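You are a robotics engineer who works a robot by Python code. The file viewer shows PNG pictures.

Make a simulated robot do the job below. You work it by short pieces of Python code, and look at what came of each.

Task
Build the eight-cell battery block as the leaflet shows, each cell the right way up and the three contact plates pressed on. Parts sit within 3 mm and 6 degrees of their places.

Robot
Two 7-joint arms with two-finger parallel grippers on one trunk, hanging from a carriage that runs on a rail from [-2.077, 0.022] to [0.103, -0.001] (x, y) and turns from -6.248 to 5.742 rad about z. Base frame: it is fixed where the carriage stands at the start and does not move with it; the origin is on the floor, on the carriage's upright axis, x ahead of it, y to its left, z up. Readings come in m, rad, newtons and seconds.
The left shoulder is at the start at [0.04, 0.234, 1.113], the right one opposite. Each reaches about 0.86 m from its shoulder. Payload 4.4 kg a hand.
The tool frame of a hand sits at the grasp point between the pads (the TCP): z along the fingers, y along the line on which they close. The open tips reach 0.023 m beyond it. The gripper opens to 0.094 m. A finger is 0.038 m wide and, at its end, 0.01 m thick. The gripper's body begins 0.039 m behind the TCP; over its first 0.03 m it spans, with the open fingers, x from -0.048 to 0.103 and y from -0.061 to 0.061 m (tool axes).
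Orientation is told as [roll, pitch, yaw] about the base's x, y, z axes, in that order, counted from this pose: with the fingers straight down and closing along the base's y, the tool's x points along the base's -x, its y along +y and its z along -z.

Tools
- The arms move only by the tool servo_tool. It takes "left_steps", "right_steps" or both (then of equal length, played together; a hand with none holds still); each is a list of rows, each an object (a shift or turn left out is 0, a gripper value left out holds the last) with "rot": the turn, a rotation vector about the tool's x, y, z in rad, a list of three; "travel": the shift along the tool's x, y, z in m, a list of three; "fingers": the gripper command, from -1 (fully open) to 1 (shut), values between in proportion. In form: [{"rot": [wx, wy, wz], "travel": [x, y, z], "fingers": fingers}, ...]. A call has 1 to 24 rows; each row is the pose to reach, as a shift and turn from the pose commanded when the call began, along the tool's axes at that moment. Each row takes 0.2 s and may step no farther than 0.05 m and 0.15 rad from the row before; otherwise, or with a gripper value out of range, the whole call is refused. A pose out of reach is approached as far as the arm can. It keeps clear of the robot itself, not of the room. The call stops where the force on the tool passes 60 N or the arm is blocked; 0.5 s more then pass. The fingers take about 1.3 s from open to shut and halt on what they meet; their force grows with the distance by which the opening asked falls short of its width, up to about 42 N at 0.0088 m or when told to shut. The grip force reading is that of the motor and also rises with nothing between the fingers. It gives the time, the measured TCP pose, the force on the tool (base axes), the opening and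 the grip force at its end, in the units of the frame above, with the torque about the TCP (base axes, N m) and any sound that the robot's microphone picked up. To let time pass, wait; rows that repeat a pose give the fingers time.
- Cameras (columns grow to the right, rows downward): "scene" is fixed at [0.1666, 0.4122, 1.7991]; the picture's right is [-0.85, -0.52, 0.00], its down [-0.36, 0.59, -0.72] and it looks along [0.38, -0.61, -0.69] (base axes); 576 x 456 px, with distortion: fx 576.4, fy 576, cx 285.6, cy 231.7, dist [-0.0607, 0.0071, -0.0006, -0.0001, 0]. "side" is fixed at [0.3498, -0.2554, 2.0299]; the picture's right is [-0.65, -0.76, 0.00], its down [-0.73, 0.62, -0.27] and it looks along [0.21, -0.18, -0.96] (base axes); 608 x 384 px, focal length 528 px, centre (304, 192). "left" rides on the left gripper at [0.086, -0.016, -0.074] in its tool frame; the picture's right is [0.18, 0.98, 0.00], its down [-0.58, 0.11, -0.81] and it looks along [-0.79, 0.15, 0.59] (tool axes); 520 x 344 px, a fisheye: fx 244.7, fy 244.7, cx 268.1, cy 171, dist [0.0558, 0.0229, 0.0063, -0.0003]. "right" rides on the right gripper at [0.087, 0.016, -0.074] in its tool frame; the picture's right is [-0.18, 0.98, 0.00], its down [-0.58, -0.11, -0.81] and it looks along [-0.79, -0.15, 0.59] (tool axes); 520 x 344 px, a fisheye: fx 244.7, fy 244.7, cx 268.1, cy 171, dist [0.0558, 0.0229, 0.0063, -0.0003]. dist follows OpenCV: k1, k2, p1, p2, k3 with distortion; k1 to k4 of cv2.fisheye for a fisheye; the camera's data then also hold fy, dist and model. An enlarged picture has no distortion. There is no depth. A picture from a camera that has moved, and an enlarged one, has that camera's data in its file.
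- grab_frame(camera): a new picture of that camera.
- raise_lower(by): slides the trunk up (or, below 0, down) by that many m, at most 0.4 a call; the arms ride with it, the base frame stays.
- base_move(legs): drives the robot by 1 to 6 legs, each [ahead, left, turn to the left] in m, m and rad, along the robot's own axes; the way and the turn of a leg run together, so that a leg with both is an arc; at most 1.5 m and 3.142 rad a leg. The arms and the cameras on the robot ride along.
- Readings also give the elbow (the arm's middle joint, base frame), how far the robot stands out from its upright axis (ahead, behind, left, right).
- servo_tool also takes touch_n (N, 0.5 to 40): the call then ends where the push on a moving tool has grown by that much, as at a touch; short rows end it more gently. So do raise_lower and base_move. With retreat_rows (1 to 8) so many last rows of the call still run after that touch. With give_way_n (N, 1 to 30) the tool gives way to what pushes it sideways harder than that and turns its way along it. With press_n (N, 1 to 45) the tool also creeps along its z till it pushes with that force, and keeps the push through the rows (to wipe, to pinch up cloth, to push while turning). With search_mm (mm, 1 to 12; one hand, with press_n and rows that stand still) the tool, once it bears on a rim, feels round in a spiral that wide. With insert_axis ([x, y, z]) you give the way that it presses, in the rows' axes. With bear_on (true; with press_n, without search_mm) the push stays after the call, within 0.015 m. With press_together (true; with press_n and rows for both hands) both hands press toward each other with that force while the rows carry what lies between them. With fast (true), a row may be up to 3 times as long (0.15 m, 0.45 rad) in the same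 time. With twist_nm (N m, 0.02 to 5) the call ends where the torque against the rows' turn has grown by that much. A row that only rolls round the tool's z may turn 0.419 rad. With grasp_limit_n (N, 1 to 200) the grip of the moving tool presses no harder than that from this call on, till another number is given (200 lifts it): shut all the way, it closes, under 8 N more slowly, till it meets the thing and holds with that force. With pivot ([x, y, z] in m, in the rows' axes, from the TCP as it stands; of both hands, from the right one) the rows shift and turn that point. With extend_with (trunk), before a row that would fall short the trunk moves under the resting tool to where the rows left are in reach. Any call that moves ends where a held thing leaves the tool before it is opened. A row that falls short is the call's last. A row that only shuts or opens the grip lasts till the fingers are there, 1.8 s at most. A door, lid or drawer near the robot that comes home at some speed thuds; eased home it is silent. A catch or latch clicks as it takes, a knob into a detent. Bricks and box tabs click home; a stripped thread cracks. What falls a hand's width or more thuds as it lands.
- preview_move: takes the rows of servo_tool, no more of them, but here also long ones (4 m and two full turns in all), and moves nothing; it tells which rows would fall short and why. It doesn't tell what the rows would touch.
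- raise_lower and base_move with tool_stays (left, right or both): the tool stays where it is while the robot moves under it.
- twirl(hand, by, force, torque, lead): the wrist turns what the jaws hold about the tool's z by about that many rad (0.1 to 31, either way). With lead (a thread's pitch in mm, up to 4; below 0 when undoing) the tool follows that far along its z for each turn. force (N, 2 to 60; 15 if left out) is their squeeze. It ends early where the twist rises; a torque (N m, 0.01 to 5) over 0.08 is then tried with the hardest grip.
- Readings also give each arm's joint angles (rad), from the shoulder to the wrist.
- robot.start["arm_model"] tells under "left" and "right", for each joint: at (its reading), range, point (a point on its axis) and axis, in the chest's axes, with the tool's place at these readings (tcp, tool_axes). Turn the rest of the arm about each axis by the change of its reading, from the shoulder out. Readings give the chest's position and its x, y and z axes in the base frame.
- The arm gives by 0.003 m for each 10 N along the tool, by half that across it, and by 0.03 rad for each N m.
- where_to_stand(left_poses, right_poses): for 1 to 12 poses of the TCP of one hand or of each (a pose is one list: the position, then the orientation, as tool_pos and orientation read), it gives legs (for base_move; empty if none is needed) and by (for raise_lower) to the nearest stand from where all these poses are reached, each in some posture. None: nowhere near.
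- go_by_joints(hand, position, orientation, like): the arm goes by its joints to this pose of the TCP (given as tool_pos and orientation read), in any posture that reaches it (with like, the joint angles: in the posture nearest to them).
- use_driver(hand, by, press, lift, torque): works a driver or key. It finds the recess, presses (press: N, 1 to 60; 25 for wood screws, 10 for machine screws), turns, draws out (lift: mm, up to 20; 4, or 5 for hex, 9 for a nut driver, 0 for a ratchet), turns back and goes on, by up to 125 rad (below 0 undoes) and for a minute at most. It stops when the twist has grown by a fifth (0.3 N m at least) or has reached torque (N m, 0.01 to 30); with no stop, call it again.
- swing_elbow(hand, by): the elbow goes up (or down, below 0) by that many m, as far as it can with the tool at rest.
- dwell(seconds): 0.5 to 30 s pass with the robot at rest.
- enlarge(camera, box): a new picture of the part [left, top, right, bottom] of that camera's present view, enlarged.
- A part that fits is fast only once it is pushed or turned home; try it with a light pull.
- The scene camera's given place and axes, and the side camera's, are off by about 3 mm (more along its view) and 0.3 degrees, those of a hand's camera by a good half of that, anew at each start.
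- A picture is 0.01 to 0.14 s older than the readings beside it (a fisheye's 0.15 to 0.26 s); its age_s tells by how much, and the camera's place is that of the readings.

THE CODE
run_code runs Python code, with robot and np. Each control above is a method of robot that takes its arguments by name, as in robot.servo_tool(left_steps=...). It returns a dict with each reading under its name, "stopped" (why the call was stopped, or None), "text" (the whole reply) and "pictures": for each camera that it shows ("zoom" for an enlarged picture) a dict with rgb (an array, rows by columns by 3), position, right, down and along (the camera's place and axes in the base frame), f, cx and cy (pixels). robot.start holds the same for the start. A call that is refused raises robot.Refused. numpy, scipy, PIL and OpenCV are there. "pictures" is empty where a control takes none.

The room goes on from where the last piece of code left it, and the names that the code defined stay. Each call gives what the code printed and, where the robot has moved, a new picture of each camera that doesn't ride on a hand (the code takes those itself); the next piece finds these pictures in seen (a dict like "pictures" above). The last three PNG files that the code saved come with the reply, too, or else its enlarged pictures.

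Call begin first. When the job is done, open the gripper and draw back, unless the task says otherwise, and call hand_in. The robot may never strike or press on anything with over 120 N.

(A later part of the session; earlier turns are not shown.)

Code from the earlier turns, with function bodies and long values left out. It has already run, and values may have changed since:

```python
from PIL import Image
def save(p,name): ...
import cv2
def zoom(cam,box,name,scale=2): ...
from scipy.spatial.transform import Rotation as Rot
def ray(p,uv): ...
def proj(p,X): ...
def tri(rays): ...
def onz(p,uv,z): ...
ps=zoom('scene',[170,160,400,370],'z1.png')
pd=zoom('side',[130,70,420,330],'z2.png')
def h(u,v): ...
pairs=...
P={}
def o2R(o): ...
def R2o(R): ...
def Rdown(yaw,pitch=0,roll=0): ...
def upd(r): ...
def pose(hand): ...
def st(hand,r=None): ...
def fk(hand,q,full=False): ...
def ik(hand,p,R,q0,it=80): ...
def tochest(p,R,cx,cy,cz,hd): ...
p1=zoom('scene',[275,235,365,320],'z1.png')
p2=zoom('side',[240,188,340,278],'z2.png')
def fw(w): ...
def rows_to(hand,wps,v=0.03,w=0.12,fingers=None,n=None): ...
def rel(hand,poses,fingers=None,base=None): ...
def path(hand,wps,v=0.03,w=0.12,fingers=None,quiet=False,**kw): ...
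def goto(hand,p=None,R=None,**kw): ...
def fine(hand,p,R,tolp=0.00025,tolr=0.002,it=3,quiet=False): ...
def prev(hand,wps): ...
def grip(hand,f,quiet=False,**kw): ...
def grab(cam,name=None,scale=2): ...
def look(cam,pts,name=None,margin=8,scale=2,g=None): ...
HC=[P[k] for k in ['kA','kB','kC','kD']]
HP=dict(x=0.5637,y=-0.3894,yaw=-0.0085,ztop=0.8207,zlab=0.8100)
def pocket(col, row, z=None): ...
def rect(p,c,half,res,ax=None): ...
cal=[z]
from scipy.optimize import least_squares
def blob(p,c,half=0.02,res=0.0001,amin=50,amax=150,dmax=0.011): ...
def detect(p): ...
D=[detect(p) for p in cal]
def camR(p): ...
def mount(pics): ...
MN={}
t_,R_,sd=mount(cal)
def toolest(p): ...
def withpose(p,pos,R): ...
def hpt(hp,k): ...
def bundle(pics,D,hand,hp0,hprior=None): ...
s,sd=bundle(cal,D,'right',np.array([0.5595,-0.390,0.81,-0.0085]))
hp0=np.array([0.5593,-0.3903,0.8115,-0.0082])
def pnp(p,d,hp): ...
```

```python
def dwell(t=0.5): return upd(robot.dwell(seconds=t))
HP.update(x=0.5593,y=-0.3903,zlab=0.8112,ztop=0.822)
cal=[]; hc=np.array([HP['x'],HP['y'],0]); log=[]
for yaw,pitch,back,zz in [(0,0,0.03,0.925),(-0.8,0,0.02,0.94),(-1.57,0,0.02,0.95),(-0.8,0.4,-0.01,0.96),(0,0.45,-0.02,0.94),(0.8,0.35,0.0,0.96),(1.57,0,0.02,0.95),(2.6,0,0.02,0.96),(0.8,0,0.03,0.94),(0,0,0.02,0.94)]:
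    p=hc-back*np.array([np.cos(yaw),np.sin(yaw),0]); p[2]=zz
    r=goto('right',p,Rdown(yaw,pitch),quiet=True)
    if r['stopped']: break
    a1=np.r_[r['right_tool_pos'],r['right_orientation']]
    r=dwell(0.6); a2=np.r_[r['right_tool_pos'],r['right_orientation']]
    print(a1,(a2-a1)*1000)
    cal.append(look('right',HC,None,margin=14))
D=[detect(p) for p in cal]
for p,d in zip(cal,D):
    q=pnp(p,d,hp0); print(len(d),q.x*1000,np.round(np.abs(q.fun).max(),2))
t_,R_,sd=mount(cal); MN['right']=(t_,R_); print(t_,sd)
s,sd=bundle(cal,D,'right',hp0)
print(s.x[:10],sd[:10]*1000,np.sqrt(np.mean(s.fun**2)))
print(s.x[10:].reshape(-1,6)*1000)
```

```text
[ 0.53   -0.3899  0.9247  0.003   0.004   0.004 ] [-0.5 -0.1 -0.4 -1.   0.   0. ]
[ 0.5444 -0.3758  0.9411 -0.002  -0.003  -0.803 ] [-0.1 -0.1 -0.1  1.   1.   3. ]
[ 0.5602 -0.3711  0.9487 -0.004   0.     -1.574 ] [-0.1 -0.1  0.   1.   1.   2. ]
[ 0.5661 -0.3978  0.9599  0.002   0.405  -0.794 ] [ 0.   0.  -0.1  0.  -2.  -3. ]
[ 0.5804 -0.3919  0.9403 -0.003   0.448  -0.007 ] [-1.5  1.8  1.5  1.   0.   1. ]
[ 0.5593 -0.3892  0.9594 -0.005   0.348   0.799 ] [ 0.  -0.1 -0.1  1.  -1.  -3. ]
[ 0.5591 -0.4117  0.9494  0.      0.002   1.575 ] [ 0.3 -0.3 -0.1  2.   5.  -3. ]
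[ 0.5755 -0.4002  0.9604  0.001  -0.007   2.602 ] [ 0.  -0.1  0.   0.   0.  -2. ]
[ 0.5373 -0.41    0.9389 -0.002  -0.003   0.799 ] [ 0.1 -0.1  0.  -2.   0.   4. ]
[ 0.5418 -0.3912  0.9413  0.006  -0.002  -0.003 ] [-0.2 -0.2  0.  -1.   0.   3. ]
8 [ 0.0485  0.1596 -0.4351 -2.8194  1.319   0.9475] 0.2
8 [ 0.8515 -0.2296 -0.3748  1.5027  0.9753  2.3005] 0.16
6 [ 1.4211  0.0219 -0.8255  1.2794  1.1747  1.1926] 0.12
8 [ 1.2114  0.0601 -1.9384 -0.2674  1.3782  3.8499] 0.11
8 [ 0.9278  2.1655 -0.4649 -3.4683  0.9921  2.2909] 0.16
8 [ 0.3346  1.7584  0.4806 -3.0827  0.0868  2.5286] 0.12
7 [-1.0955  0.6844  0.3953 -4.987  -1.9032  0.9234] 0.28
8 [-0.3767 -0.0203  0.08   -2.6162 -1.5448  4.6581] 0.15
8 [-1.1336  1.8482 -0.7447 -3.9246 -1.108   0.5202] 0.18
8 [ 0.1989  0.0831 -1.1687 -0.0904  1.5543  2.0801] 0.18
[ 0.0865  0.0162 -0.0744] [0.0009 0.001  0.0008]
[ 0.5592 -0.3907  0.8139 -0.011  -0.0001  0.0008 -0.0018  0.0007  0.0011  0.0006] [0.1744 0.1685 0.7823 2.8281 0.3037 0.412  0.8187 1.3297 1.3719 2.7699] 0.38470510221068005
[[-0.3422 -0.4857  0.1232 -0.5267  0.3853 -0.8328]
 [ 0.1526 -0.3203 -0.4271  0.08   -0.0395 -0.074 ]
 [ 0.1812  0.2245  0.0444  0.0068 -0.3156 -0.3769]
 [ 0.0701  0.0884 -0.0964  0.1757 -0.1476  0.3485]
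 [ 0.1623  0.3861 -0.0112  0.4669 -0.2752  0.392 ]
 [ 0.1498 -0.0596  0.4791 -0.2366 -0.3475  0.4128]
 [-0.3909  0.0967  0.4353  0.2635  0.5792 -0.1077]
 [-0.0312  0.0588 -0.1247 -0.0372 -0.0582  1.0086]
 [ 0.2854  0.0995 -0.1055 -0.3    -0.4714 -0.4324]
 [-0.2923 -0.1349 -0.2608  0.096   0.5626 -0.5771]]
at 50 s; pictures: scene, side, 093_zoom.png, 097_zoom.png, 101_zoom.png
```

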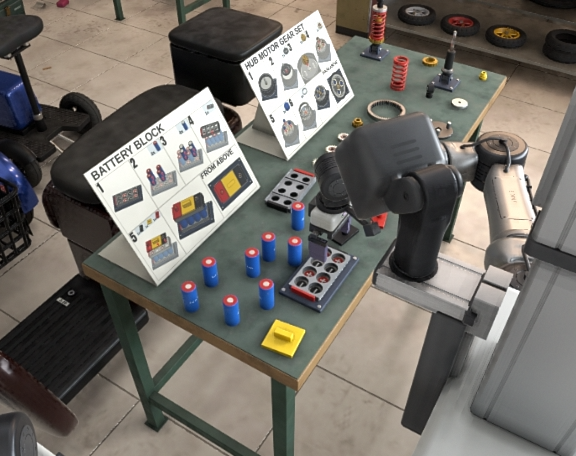

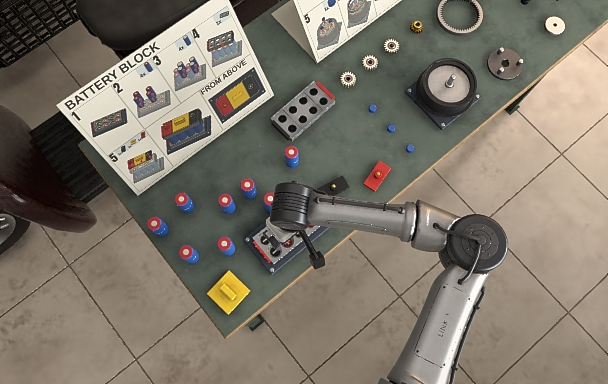

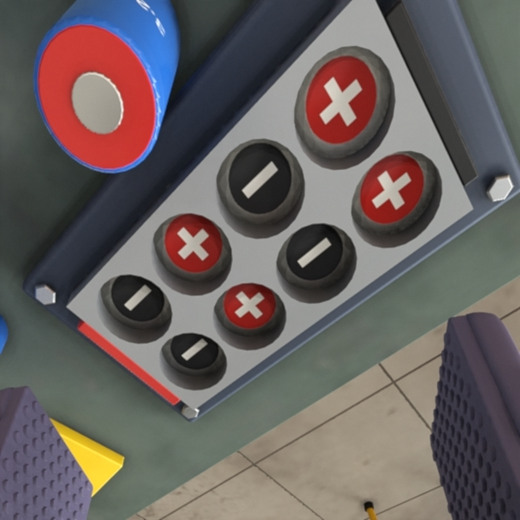

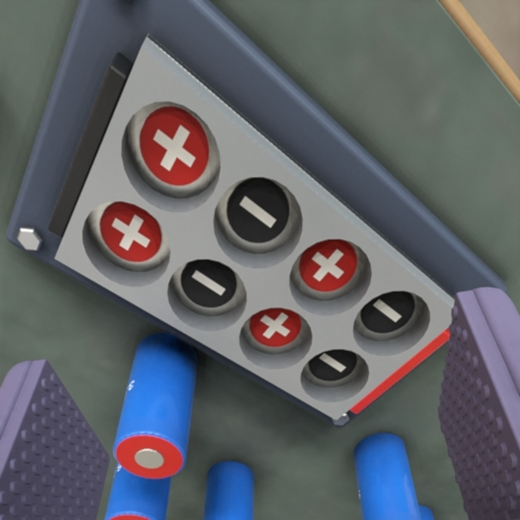

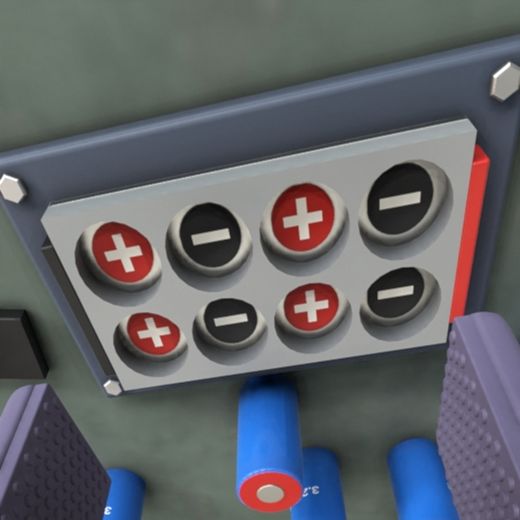

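```python
hp=s.x[:4].copy(); HP.update(x=hp[0],y=hp[1],zlab=hp[2],yaw=hp[3])
t_,R_=MN['right']; MC={'right':(t_+s.x[4:7],Rot.from_rotvec(s.x[7:10]).as_matrix()@R_)}
def corr(p,e=None):
    pt,Rt=toolest(p)
    if e is not None: pt=pt+e[:3]; Rt=Rot.from_rotvec(e[3:]).as_matrix()@Rt
    tc,Rc=MC[p['cam']]; q=withpose(p,pt+Rt@tc,Rt@Rc); q['tool2']=(pt,Rt); return q
calc=[corr(p,s.x[10+6*i:16+6*i]) for i,p in enumerate(cal)]
def sample(p,uv):
    im=p['rgb'].astype(np.float32); uv=uv.astype(np.float32)
    return cv2.remap(im,uv[...,0],uv[...,1],cv2.INTER_LINEAR,borderValue=(np.nan,)*3)
def edges(p,X,Xt,rng=4,thr=8):
    """X points, Xt points a bit along the curve. returns uv of strongest edge, normals, strength"""
    U=proj(p,X); T=proj(p,Xt)-U; T/=np.linalg.norm(T,axis=1,keepdims=True); N=np.stack([-T[:,1],T[:,0]],1)
    sg=np.arange(-rng-1,rng+1.01,0.25)
    prof=np.mean([sample(p,U[:,None]+sg[None,:,None]*N[:,None]+k*T[:,None]) for k in(-1,0,1)],0)
    gr=np.linalg.norm(prof[:,4:]-prof[:,:-4],axis=2); sc=sg[2:-2]; gr=np.nan_to_num(gr)
    off=np.zeros(len(U));stv=np.zeros(len(U))
    for i in range(len(U)):
        j=np.argmax(gr[i]); a,b=max(0,j-4),min(len(sc),j+5); wv=np.maximum(gr[i,a:b]-0.5*gr[i,j],0)+1e-9
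        off[i]=(wv*sc[a:b]).sum()/wv.sum(); stv[i]=gr[i,j] if 1<j<len(sc)-2 else 0
    return U+off[:,None]*N,N,stv>thr
def circ(c,r,n=48,ex=np.array([1.,0,0]),ey=np.array([0,1.,0]),d=0):
    a=np.arange(n)*2*np.pi/n+d; return np.array(c)+r*(np.cos(a)[:,None]*ex+np.sin(a)[:,None]*ey)
def fitmodel(pics,model,x0,rngs=(6,3,2),prior=None,thr=8):
    x=np.array(x0,float); xi=x.copy()
    for rng in rngs:
        ob=[]
        for p in pics:
            X,Xt=model(x,p); ob.append(edges(p,X,Xt,rng,thr))
        def f(y):
            o=[(((proj(p,model(y,p)[0])-U)*N).sum(1))[ok] for p,(U,N,ok) in zip(pics,ob)]
            if prior is not None: o.append((y-xi)/np.array(prior)*0.3)
            return np.concatenate(o)
        q=least_squares(f,x,x_scale=1e-3,loss='cauchy',f_scale=0.4); x=q.x
    return x,np.median(np.abs(q.fun)),len(q.fun)
def rims(x,p):
    cs=[pocket(c,rw,x[0]) for c in range(4) for rw in range(2)]
    return np.vstack([circ(c,x[1],24) for c in cs]),np.vstack([circ(c,x[1],24,d=0.02) for c in cs])
print(fitmodel(calc,rims,[0.8245,0.0165]))
# c7 top
o=[]
for p in calc:
    b=blob(p,[0.6345,-0.4015,0.870],amin=100,amax=220)
    if b: o.append(ray(p,b[0]))
print(len(o),tri(o))
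```

```text
(array([0.8245, 0.0165]), np.float64(0.1609814163278646), 1764)
9 (array([ 0.6335, -0.4017,  0.87  ]), [np.float64(0.00015995213157031493), np.float64(0.00012185731846129039), np.float64(0.00028859951734826867), np.float64(0.0002859227056812417), np.float64(0.0001782014289217186), np.float64(0.0011497121792541057), np.float64(0.0003992787664780062), np.float64(0.00022500034840034383), np.float64(7.878984259509707e-05)])
at 50 s; pictures: none, as the robot has not moved
```

```python
HP['ztop']=0.8245
FC={}
def fcorr(p,cam,e=None):
    e=FC[cam] if e is None else e
    return withpose(p,np.array(p['position'])+e[:3],Rot.from_rotvec(e[3:]).as_matrix()@camR(p))
c7=np.array([0.6335,-0.4017,0.870])
for cam,p in (('scene',p1),('side',p2)):
    d=detect(p); ks=list(d); X=[pocket(*k) for k in ks]; U=[d[k] for k in ks]
    b=blob(p,c7+[0.004,0,-0.003],amin=100,amax=220); X.append(c7);U.append(b[0])
    f=lambda e:np.r_[((proj(fcorr(p,cam,e),X)-np.array(U))/0.3).ravel(),e[:3]/0.004,e[3:]/0.005]
    q=least_squares(f,np.zeros(6),x_scale=1e-3,loss='soft_l1'); FC[cam]=q.x; print(cam,len(d),q.x*1000,np.abs(q.fun[:-6]).max()*0.3)
psc,pdc=fcorr(ps,'scene'),fcorr(pd,'side')
for k,(a_,b_) in pairs.items():
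    X,e=tri([ray(psc,h(*a_)),ray(pdc,h(*b_))]);P[k]=X
    if k[0]=='c':
        bs=[blob(p,X,amin=90,amax=230) for p in (psc,pdc)]
        X,e=tri([ray(p,b[0]) for p,b in zip((psc,pdc),bs)]); P[k]=X
    print(k,X,np.round(e,4))
```

```text
scene 0 [-1.2163 -1.008   0.2694 -1.8813  1.5646 -2.4402] 0.0036353738096011057
side 4 [-2.9585 -0.1192  0.6573 -2.5531  0.991   1.361 ] 0.16964189188355053
c1 [ 0.7579 -0.1662  0.8695] [0.0006 0.0006]
c2 [ 0.7642 -0.2469  0.8694] [0.0005 0.0005]
c3 [ 0.6598 -0.1816  0.8703] [0.0004 0.0004]
c4 [ 0.6983 -0.3207  0.87  ] [0.0003 0.0003]
c5 [ 0.6199 -0.2579  0.8706] [0.0003 0.0003]
c6 [ 0.694  -0.3827  0.8698] [0.0002 0.0002]
c7 [ 0.6339 -0.4017  0.8705] [0.0002 0.0002]
c8 [ 0.6895 -0.5107  0.8701] [0.0001 0.0001]
b1 [ 0.6064 -0.3066  0.812 ] [0.0004 0.0004]
b2 [ 0.5133 -0.3044  0.8146] [0.0006 0.0006]
b3 [ 0.5116 -0.4757  0.8142] [0. 0.]
b4 [ 0.6041 -0.4775  0.8132] [0.0003 0.0003]
blk [ 0.5709 -0.5416  0.8267] [0.0001 0.0001]
red [ 0.5254 -0.644   0.8264] [0.0001 0.0001]
y1 [ 0.5769 -0.2281  0.8089] [0.0008 0.0008]
y2 [ 0.509  -0.2364  0.8094] [0.0005 0.0005]
y3 [ 0.5015 -0.1671  0.8093] [0.0008 0.0008]
y4 [ 0.569  -0.1578  0.8075] [0.0008 0.0008]
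fh1 [ 0.7884 -0.5625  0.8127] [0.0004 0.0004]
fh2 [ 0.7521 -0.5641  0.8133] [0.0004 0.0004]
fh7 [ 0.7942 -0.6709  0.8125] [0.0002 0.0002]
fh8 [ 0.7588 -0.6727  0.8121] [0.0001 0.0001]
leaf1 [ 0.8548 -0.5901  0.8035] [0.0003 0.0003]
leaf0 [ 0.8621 -0.172   0.8016] [0.0005 0.0005]
at 50 s; pictures: none, as the robot has not moved
```

```python
YH=HP['yaw']
def est(hand):
    """best estimate of the present tool pose from tool + camera readings"""
    g=grab(hand); g['tool']=pose(hand); g['cam']=hand; return toolest(g),g
def relmove(hand,cur,p,R=None,v=0.03,w=0.12,fingers=None,quiet=False,n=None,**kw):
    """move from the estimated pose cur=(p,R) to the target"""
    p0,Rc=cur; R=Rc if R is None else R; p=np.array(p,float); rv=Rot.from_matrix(Rc.T@R).as_rotvec()
    k=n or max(1,int(np.ceil(max(np.linalg.norm(p-p0)/v,np.linalg.norm(rv)/w))))
    ps=[(p0+(p-p0)*i/k,Rc@Rot.from_rotvec(rv*i/k).as_matrix()) for i in range(1,k+1)]
    r=upd(robot.servo_tool(**{hand+'_steps':rel(hand,ps,fingers,base=cur)},**kw))
    if not quiet: st(hand)
    return r
def seecell(hand,c,name=None):
    dwell(0.5)
    p=corr(look(hand,circ(c,0.025,8),name,margin=4))
    b=blob(p,c,amin=100,amax=220); return b[2],p
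c=c7.copy()
goto('right',[c[0]-0.01,c[1],0.915],Rdown(YH),fingers=fw(0.056))
cc,p=seecell('right',c,'z1.png'); print(cc,p['tool2'][0],R2o(p['tool2'][1]))
```

```text
right t 50.8 pos [ 0.6245 -0.4039  0.9158] ori [ 0.003  0.01  -0.007] F [0.2, -0.7, 0.3] T [0.02, 0.0, 0.0] w 0.0557 gf 0.1 stop None
Traceback (most recent call last):
  File "code19", line 20, in <module>
    cc,p=seecell('right',c,'z1.png'); print(cc,p['tool2'][0],R2o(p['tool2'][1]))
         ~~~~~~~^^^^^^^^^^^^^^^^^^^^
  File "code19", line 17, in seecell
    b=blob(p,c,amin=100,amax=220); return b[2],p
                                          ~^^^
TypeError: 'NoneType' object is not subscriptable
at 51 s; pictures: scene, side, z1.png
```

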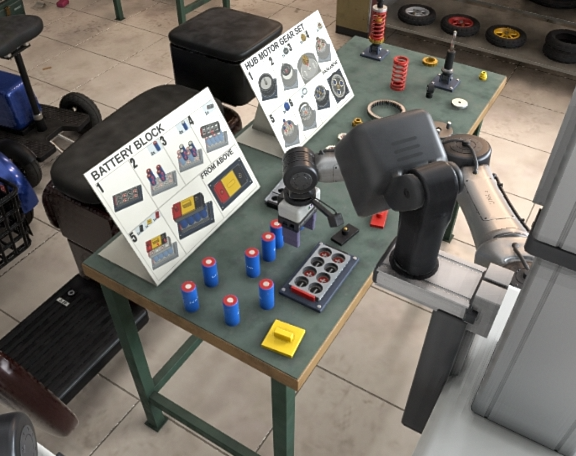

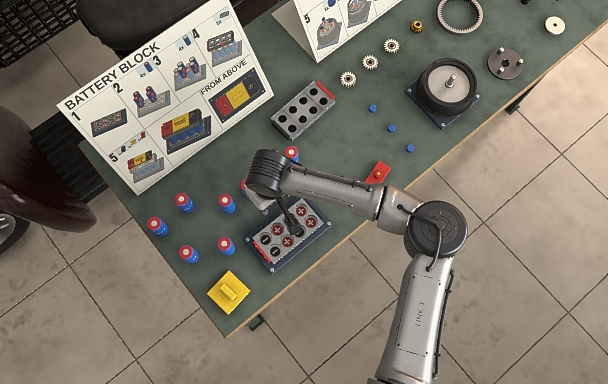

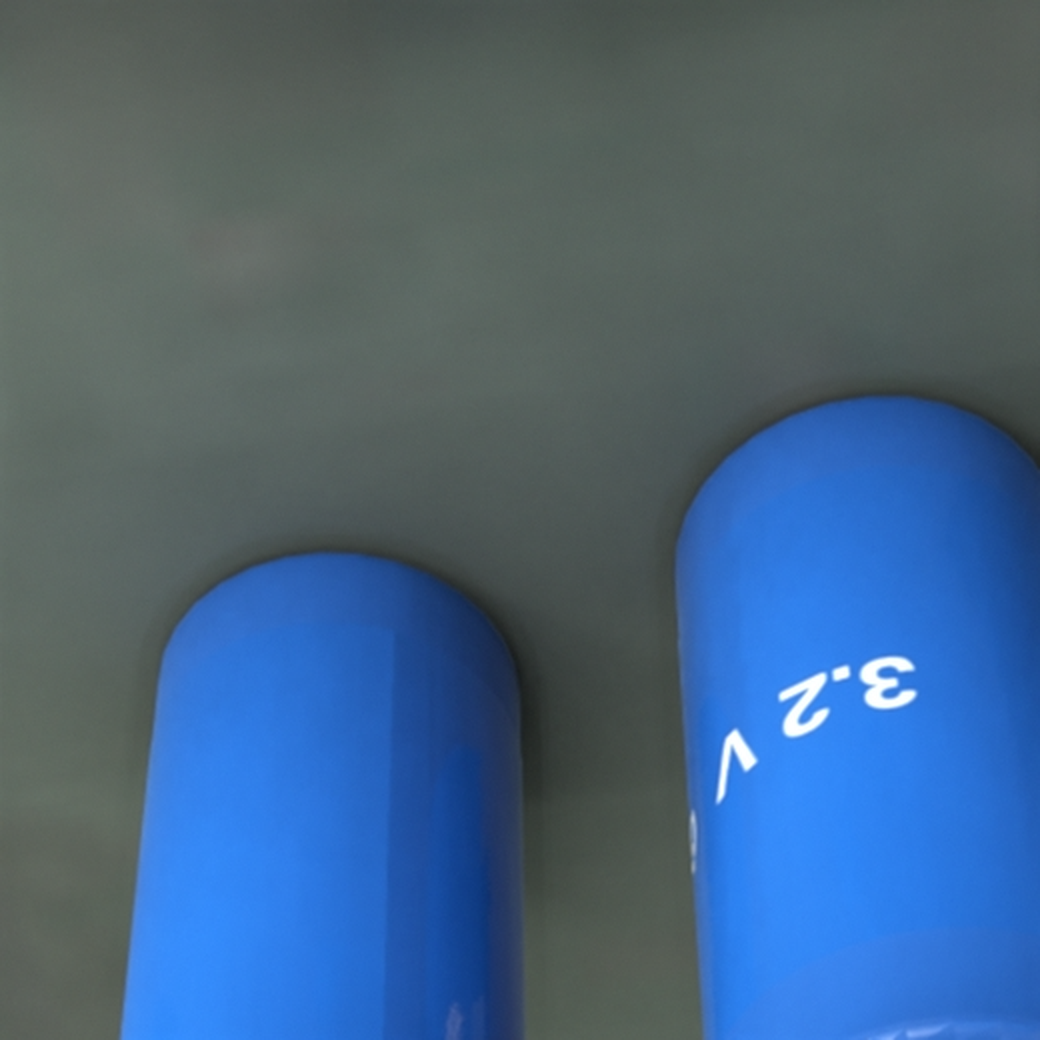

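```python
g=grab('right','r.png'); print({k:v for k,v in g.items() if k!='rgb'}); print(c,proj(g,c),proj(g,circ(c,0.025,8)))
p=look('right',circ(c,0.025,8),'z1.png',margin=4); print({k:v for k,v in p.items() if k!='rgb'}); print(proj(p,c))
```

```text
{'position': array([ 0.5374, -0.3852,  0.9913]), 'right': array([0.1926, 0.9813, 0.0022]), 'down': array([ 0.5862, -0.1169,  0.8018]), 'along': array([ 0.787 , -0.1531, -0.5977]), 'f': 244.7, 'cx': 268.1, 'cy': 171.0, 'fy': 244.7, 'dist': array([ 0.0558,  0.0229,  0.0063, -0.0003]), 'model': 'fisheye', 'age_s': 0.212}
[ 0.6335 -0.4017  0.87  ] [[271.3708 108.7982]] [[277.9035 136.2434]
 [302.0551 125.2852]
 [311.0861 103.2163]
 [296.1022  80.9597]
 [263.1549  75.0278]
 [236.4072  90.8552]
 [233.2052 115.0099]
 [250.8477 132.458 ]]
{'position': array([ 0.5374, -0.3852,  0.9913]), 'right': array([0.1926, 0.9813, 0.0022]), 'down': array([ 0.5862, -0.1169,  0.8018]), 'along': array([ 0.787 , -0.1531, -0.5977]), 'f': 1398.5, 'cx': 235.7, 'cy': 651.5, 'age_s': 0.212, 'tool': (array([ 0.6246, -0.4038,  0.9158]), array([[-0.9999,  0.007 , -0.009 ],
       [ 0.007 ,  1.    ,  0.0011],
       [ 0.009 ,  0.001 , -1.    ]])), 'cam': 'right'}
[[254.7345 289.5179]]
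at 51 s; pictures: r.png, z1.png
```

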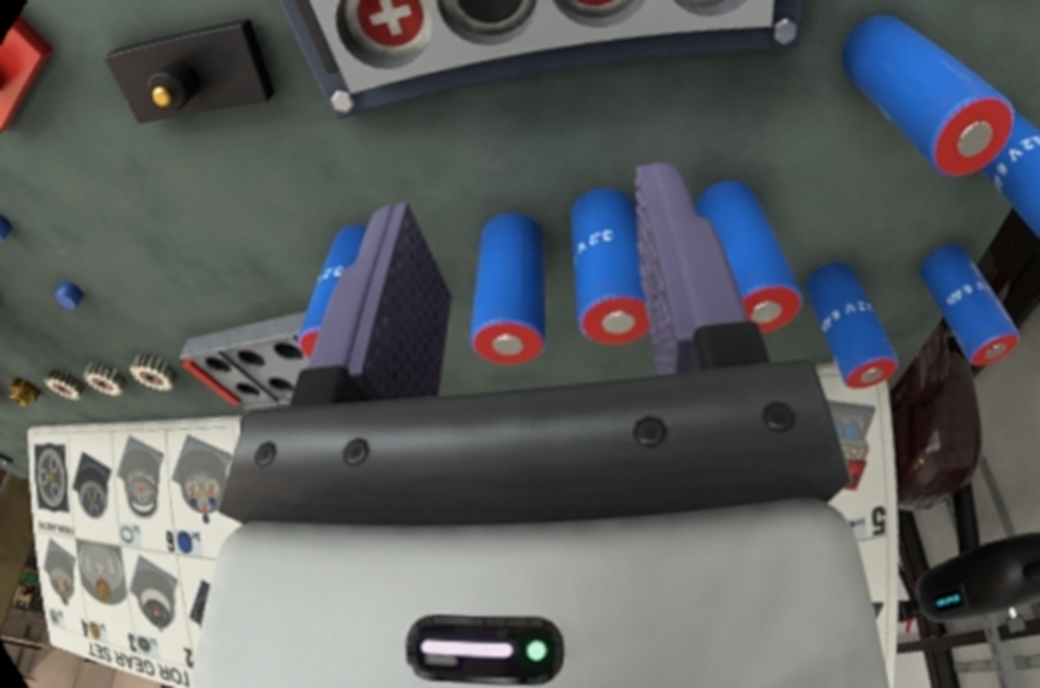

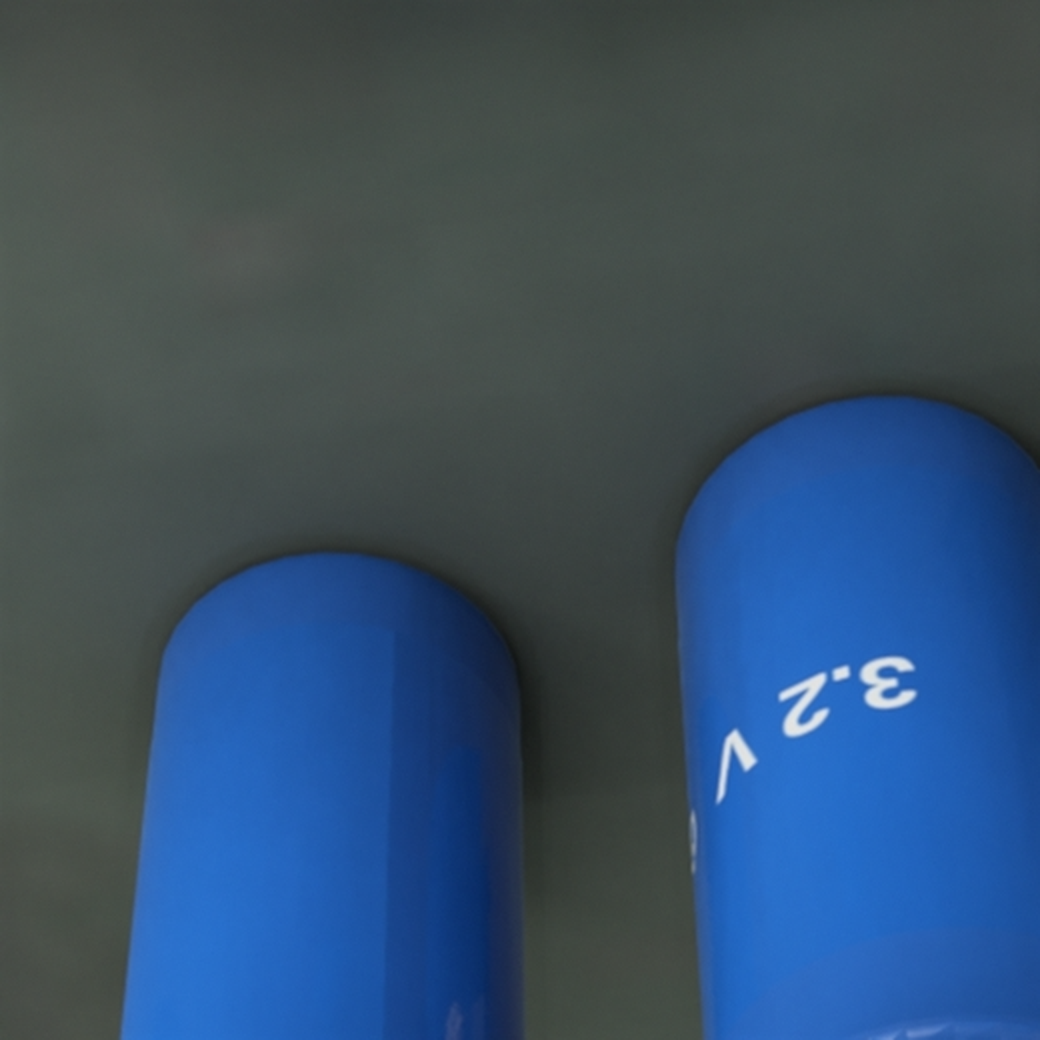

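```python
g['tool']=pose('right'); g['cam']='right'; gc=corr(g)
for nm,uv in dict(c7=(508,343),c6=(617,321),c4=(766,311),c5=(974,138),c2=(870,373),c1=(995,350)).items():
    print(nm,onz(gc,h(*uv),0.870),P[nm])
goto('right',[0.50,-0.50,1.02],Rdown(YH)); dwell(0.5)
ps2=zoom('scene',[170,160,400,370],'z1.png')
pd2=zoom('side',[130,70,420,330],'z2.png')
```

```text
c7 [ 0.6976 -0.4289  0.87  ] [ 0.6339 -0.4017  0.8705]
c6 [ 0.6916 -0.3828  0.87  ] [ 0.694  -0.3827  0.8698]
c4 [ 0.6964 -0.3208  0.87  ] [ 0.6983 -0.3207  0.87  ]
c5 [ 0.6188 -0.258   0.87  ] [ 0.6199 -0.2579  0.8706]
c2 [ 0.76   -0.2488  0.87  ] [ 0.7642 -0.2469  0.8694]
c1 [ 0.7556 -0.1667  0.87  ] [ 0.7579 -0.1662  0.8695]
right t 53.2 pos [ 0.4973 -0.4983  1.0173] ori [-0.003 -0.008 -0.015] F [-0.1, -0.4, 0.1] T [0.04, 0.02, 0.02] w 0.0557 gf 0.0 stop None
at 54 s; pictures: scene, side, z1.png, z2.png
```

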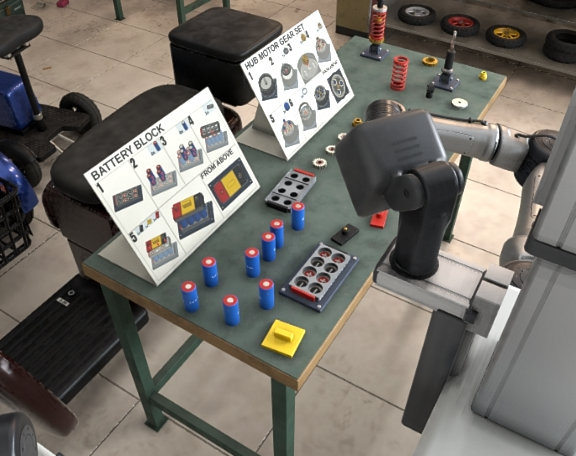

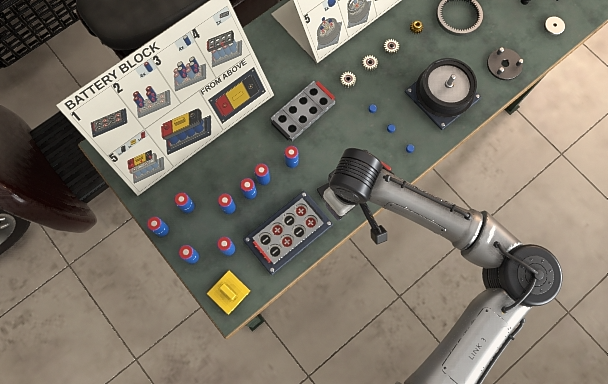

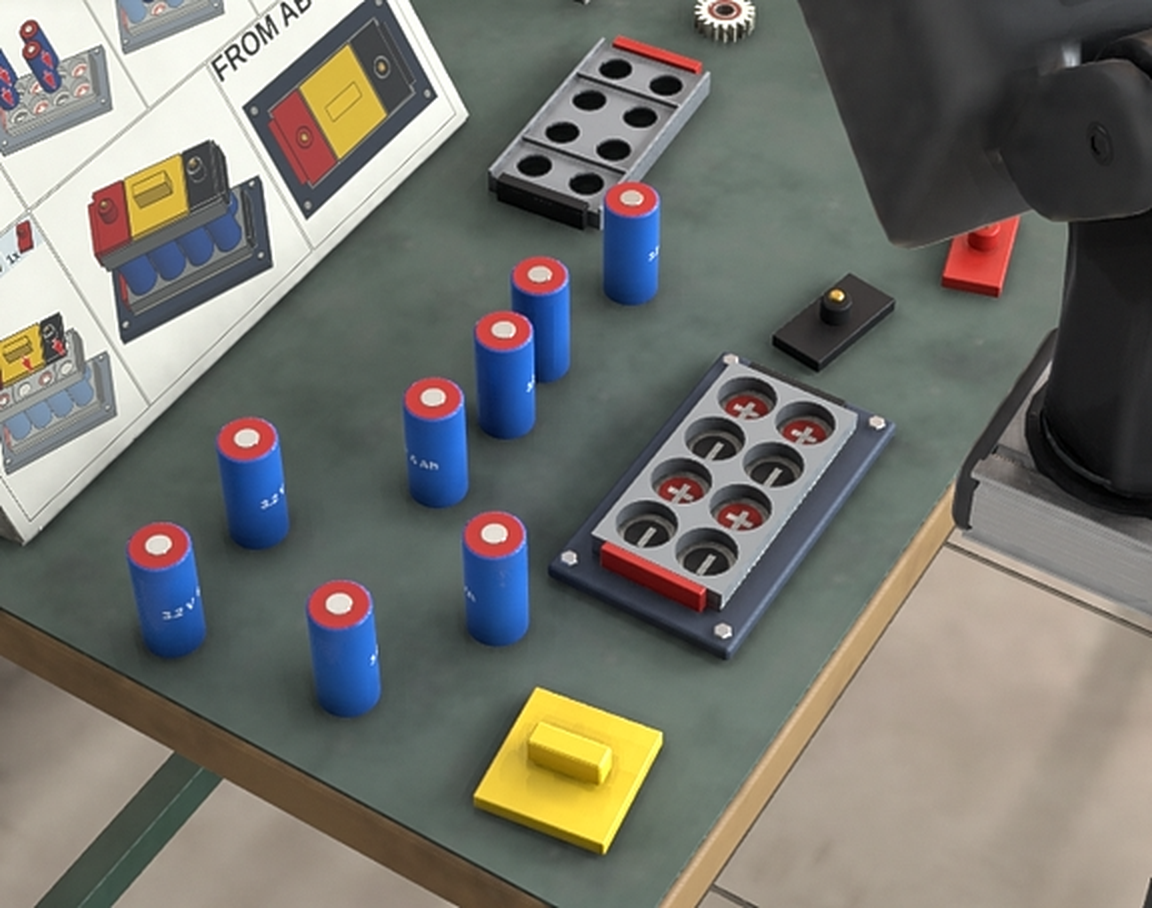

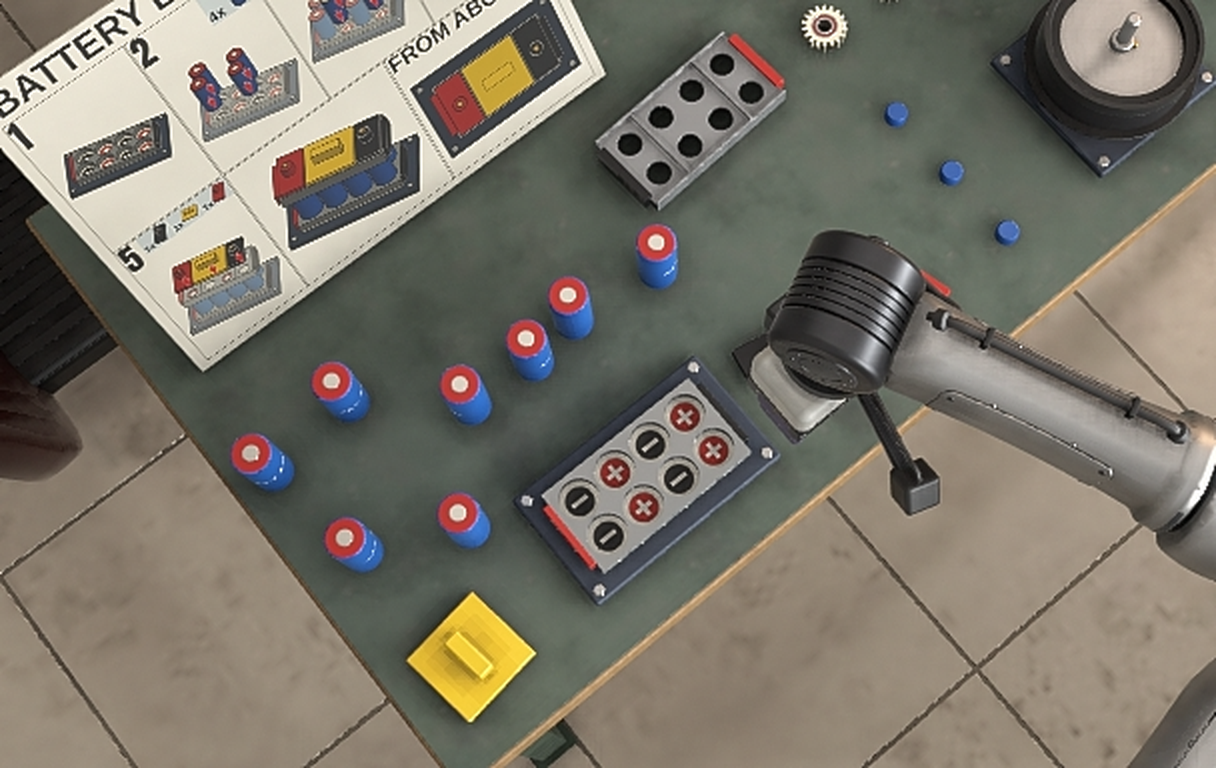

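```python
psc,pdc=fcorr(ps2,'scene'),fcorr(pd2,'side')
X=np.array([0.699,-0.429,0.87]); bs=[blob(p,X,amin=90,amax=230) for p in (psc,pdc)]
P['c7'],e=tri([ray(p,b[0]) for p,b in zip((psc,pdc),bs)]); print(P['c7'],e)
def seecell(hand,c,name=None):
    dwell(0.5)
    p=corr(look(hand,circ(c,0.025,8),name,margin=4))
    b=blob(p,c,amin=100,amax=220); return (b[2] if b else None),p
c=P['c8'].copy(); c[2]=0.870
path('right',[([c[0],c[1],0.96],Rdown(YH)),([c[0],c[1],0.908],Rdown(YH))])
cc,p=seecell('right',c,'z1.png'); print(cc,p['tool2'][0],R2o(p['tool2'][1]))
```

```text
[ 0.7007 -0.4297  0.8699] [np.float64(0.0002186736494962727), np.float64(0.00021867364949622691)]
right t 55.9 pos [ 0.6892 -0.509   0.9088] ori [ 0.002  0.002 -0.008] F [-0.1, -0.8, 0.1] T [0.0, 0.0, 0.01] w 0.0557 gf 0.0 stop None
[ 0.6894 -0.5102  0.87  ] [ 0.6894 -0.5078  0.9087] [ 0.0025  0.0021 -0.0073]
at 56 s; pictures: scene, side, z1.png
```

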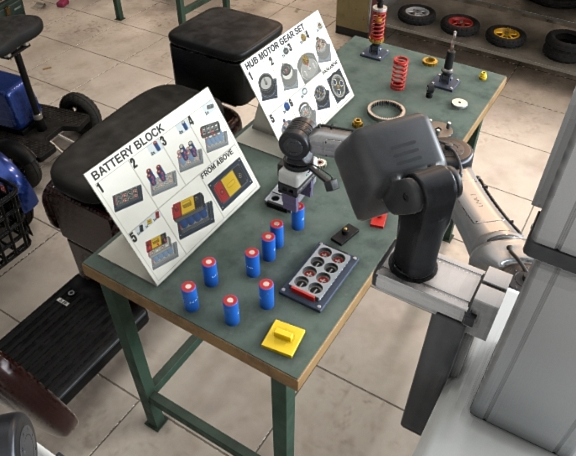

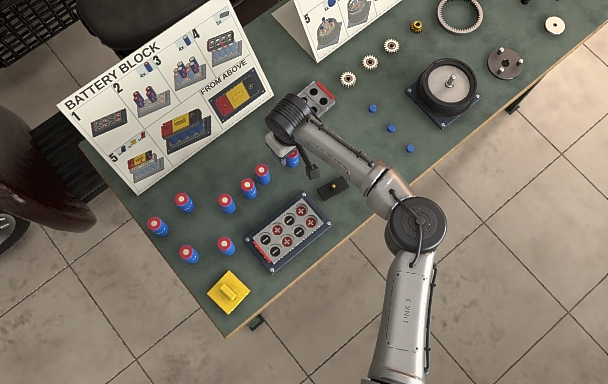

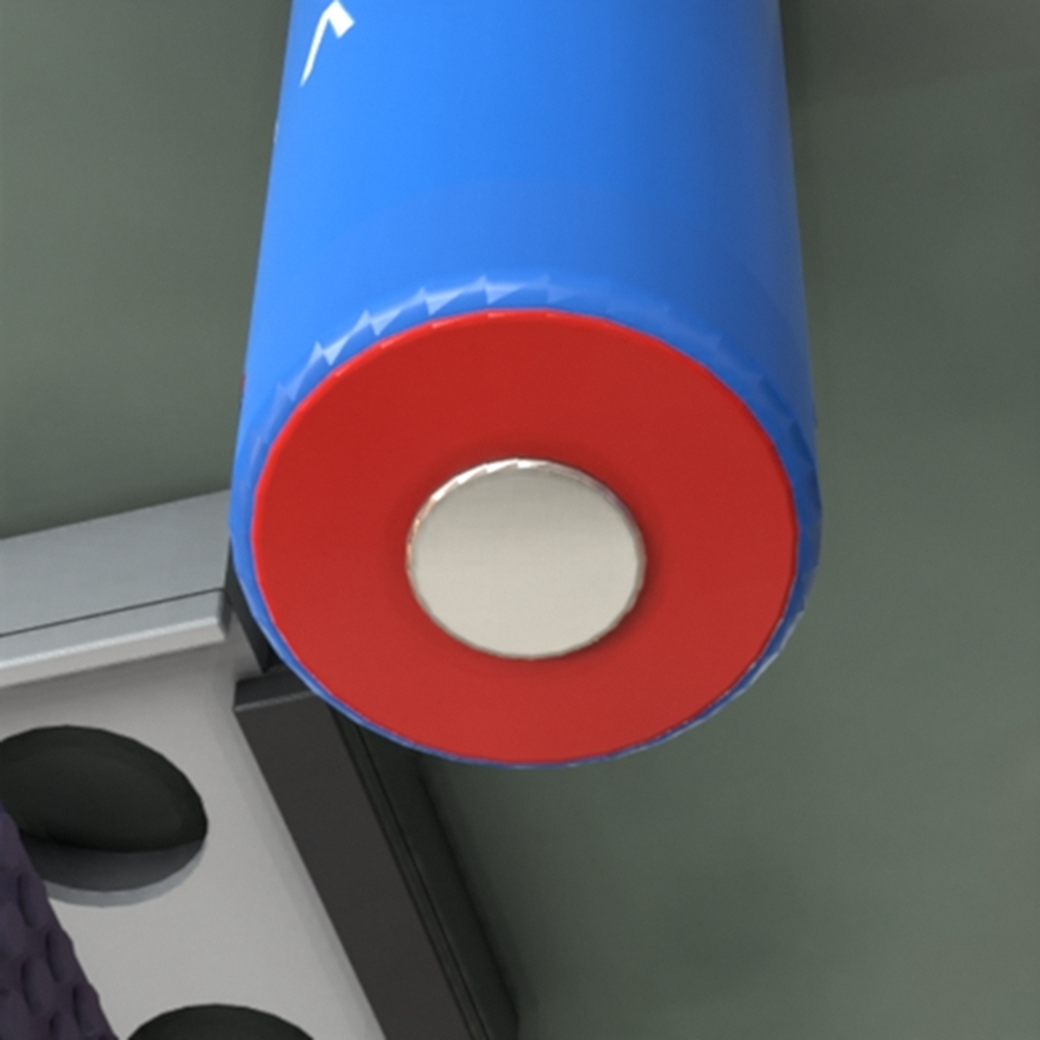

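```python
def intool(p,X):
    pt,Rt=p['tool2']; return Rt.T@(np.array(X)-pt)
r=relmove('right',p['tool2'],[cc[0],cc[1],0.866],Rdown(YH),v=0.01,touch_n=6)
cc2,p=seecell('right',cc,'z1.png'); print(cc2,intool(p,cc2)*1000,R2o(p['tool2'][1]))
if not r['stopped'] and abs(intool(p,cc2)[1])<0.002:
    r=grip('right',1); print(r['text'])
    dwell(0.5); st('right')
    r=goto('right',pose('right')[0]+[0,0,0.10],v=0.02); dwell(1.0); st('right')
    grab('right','r.png')
```

```text
right t 58.6 pos [ 0.6904 -0.5118  0.8658] ori [-0.003 -0.001 -0.011] F [-0.5, 0.3, -0.2] T [0.01, 0.01, -0.02] w 0.0557 gf 0.1 stop None
[ 0.69   -0.5109  0.87  ] [-0.0657  0.2508 -3.6964] [-0.0023 -0.0005 -0.0114]
right t 60.0 pos [ 0.6904 -0.5117  0.866 ] ori [-0.001 -0.001 -0.011] F [-0.2, 0.3, -0.3] T [0.04, 0.0, 0.04] w 0.031 gf 42.3 stop None
t: 60.0
left_tool_pos: [0.5183, 0.3587, 1.13]
left_orientation: [0.0, 0.0, 0.001]
left_ft_force: [-0.8, 0.5, -0.2]
left_mean force: [-0.06, 0.11, 0.09]
left_torque: [-0.01, 0.02, -0.02]
left_gripper_width: 0.0937
left_gripper_force: 0.1
left_joint angles: [2.238, 1.185, -1.883, 2.004, 1.922, -1.751, 0.81]
left_elbow: [0.2775, 0.5695, 1.2251]
right_tool_pos: [0.6904, -0.5117, 0.866]
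right_orientation: [-0.001, -0.001, -0.011]
right_ft_force: [-0.2, 0.3, -0.3]
right_mean force: [0.34, 0.31, 0.17]
right_torque: [0.04, 0.0, 0.04]
right_gripper_width: 0.031
right_gripper_force: 42.3
right_joint angles: [1.36, 0.99, -1.513, 1.143, 1.511, -1.414, 0.169]
right_elbow: [0.3677, -0.5274, 1.079]
right joints allow a turn about the tool's z of: [2.793, -3.142]
trunk travel left (down, up): [-0.264, 0.506]
robot x, y, heading: [0.1, -0.0022, 0.005]
stands out: [0.638, 0.094, 0.646, 0.598]
chest position: [0.1001, -0.001, 1.1267]
chest axes: [[1.0, 0.001, 0.0], [-0.001, 1.0, 0.0], [0.0, 0.0, 1.0]]
right t 60.5 pos [ 0.6904 -0.5117  0.866 ] ori [-0.001 -0.001 -0.011] F [0.5, -0.1, 0.9] T [-0.02, 0.01, 0.0] w 0.031 gf 42.1 stop None
right t 62.0 pos [ 0.6882 -0.5123  0.9668] ori [-0.003 -0.001 -0.011] F [0.0, -0.4, -1.0] T [0.02, -0.02, 0.01] w 0.031 gf 42.0 stop None
right t 63.0 pos [ 0.6886 -0.5124  0.9669] ori [-0.003 -0.001 -0.011] F [-0.5, -0.4, -1.5] T [0.02, 0.0, -0.03] w 0.031 gf 41.7 stop None
at 63 s; pictures: scene, side, z1.png, r.png
```

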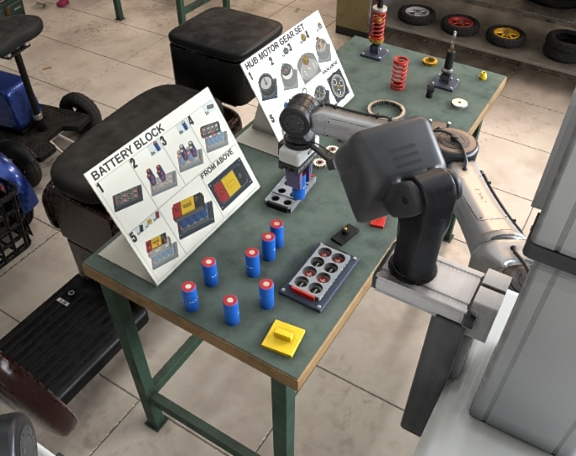

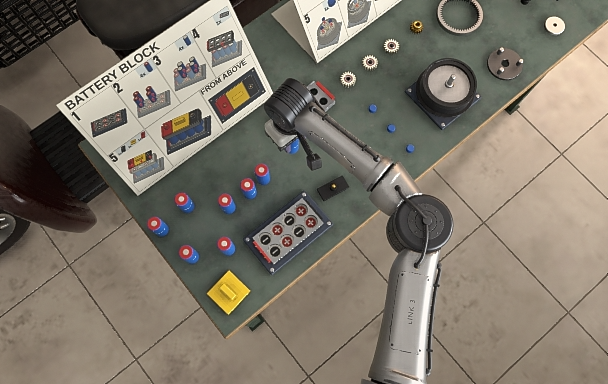

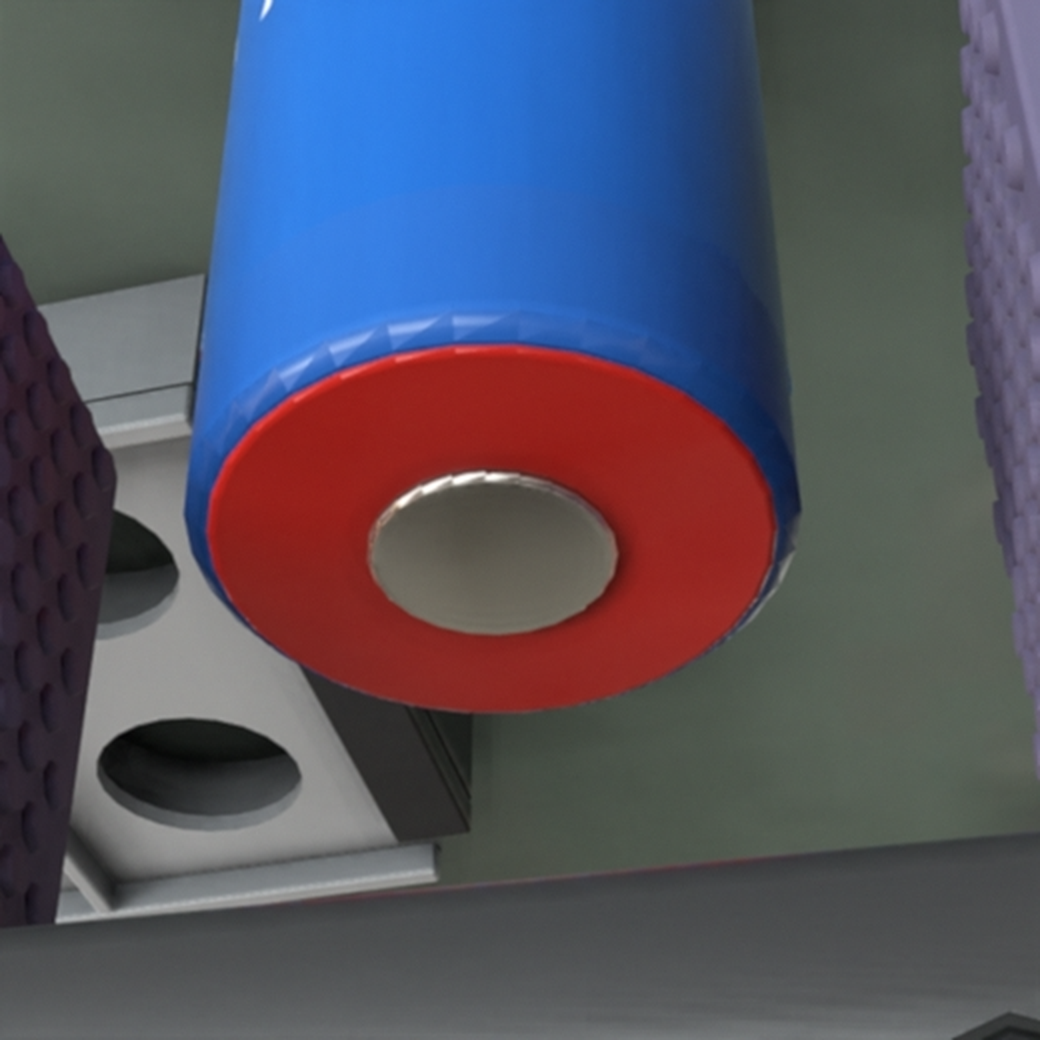

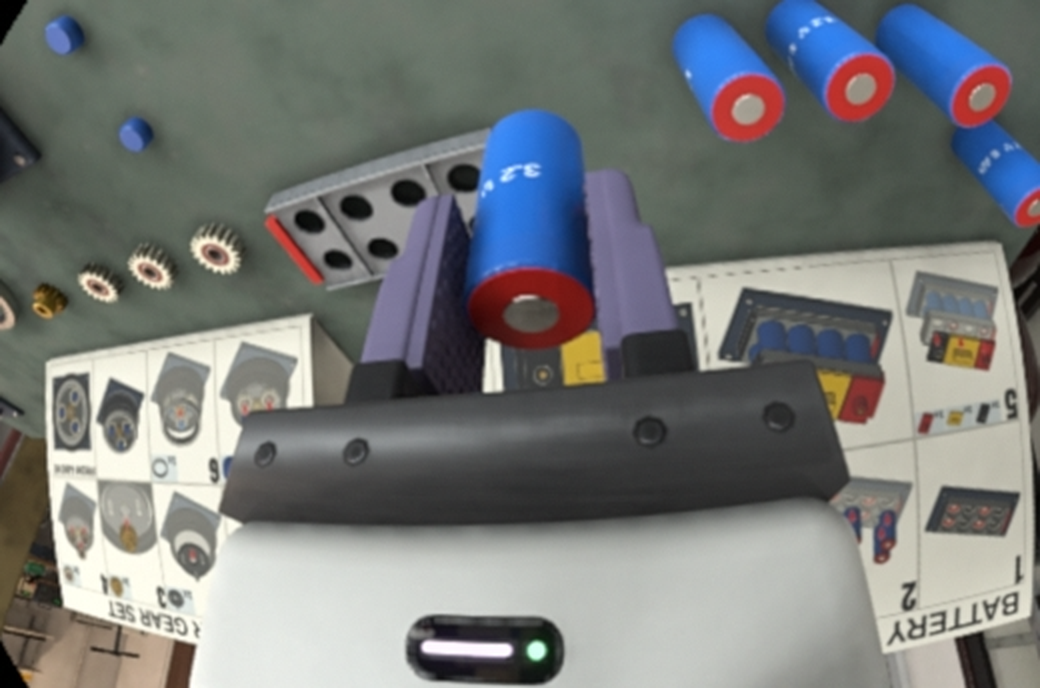

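```python
LC=0.070; RC=0.016
def toolcam(p):
    tc,Rc=MC[p['cam']]; return withpose(p,tc,Rc)
def cellmodel(top_r=0.0149,tip=0.027):
    # x: top centre x,y,z (tool frame), tilt about: dx/dz, dy/dz
    def m(x,p):
        t=np.array(x[:3]); a=np.array([x[3],x[4],1.]); a/=np.linalg.norm(a)
        cam=np.array(p['position']); d=cam-t; d-=a*(d@a); D=np.linalg.norm(d); ex=d/D; ey=np.cross(a,ex)
        th=np.arccos(RC/D); X=[];Xt=[]
        s0=max(0.006,tip-x0z[0]+0.012)
        for sg in(-1,1):
            o=RC*(np.cos(th)*ex+sg*np.sin(th)*ey)
            for s_ in np.linspace(s0,LC-0.004,20): X.append(t+a*s_+o);Xt.append(t+a*(s_+0.001)+o)
        for ph in np.linspace(-1.1,1.1,25):
            f=lambda q:t+a*(LC-0.00085)+(RC-0.0001)*(np.cos(q)*ex+np.sin(q)*ey)
            X.append(f(ph));Xt.append(f(ph+0.02))
        for ph in np.linspace(0,2*np.pi,40,endpoint=False):
            f=lambda q:t+a*0.0004+top_r*(np.cos(q)*ex+np.sin(q)*ey)
            X.append(f(ph));Xt.append(f(ph+0.02))
        return np.array(X),np.array(Xt)
    return m
x0z=[-0.004]
def overlay(p,Xs,name,scale=2):
    im=cv2.resize(p['rgb'],None,fx=scale,fy=scale,interpolation=cv2.INTER_CUBIC)
    for uv in Xs:
        for u,v in uv:
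            if np.isfinite(u) and abs(u)<5000 and abs(v)<5000: cv2.circle(im,(int(round((u+.5)*scale-.5)),int(round((v+.5)*scale-.5))),1,(255,255,0),-1)
    Image.fromarray(im).save(name)
def ebox(hand,box):
    p=robot.enlarge(camera=hand,box=box)['pictures']['zoom']; p['tool']=pose(hand); p['cam']=hand; return p
tg=pocket(2,1,0.8245+0.010+0.066)
path('right',[([tg[0],tg[1],0.967],Rdown(YH)),(tg,Rdown(YH))],v=0.025); dwell(0.6)
pc=ebox('right',[205,45,330,185]); pw=ebox('right',[150,0,390,130])
q=toolcam(pc); m=cellmodel()
x,res,n=fitmodel([q],m,[0,0,-0.0037,0,0],rngs=(10,4,2)); print(x*1000,res,n)
overlay(q,[proj(q,m(x,q)[0])],'z1.png')
qw=corr(pw); overlay(qw,[proj(qw,rims([0.8245,0.0165],qw)[0])],'z2.png')
```

```text
right t 65.5 pos [ 0.5784 -0.407   0.8992] ori [ 0.003  0.    -0.011] F [-0.4, 0.6, -1.3] T [0.0, 0.0, 0.01] w 0.031 gf 42.3 stop None
[ 0.0457 -0.5087 -3.4651  5.1071  1.7548] 0.277832594286901 102
at 66 s; pictures: scene, side, z1.png, z2.png
```

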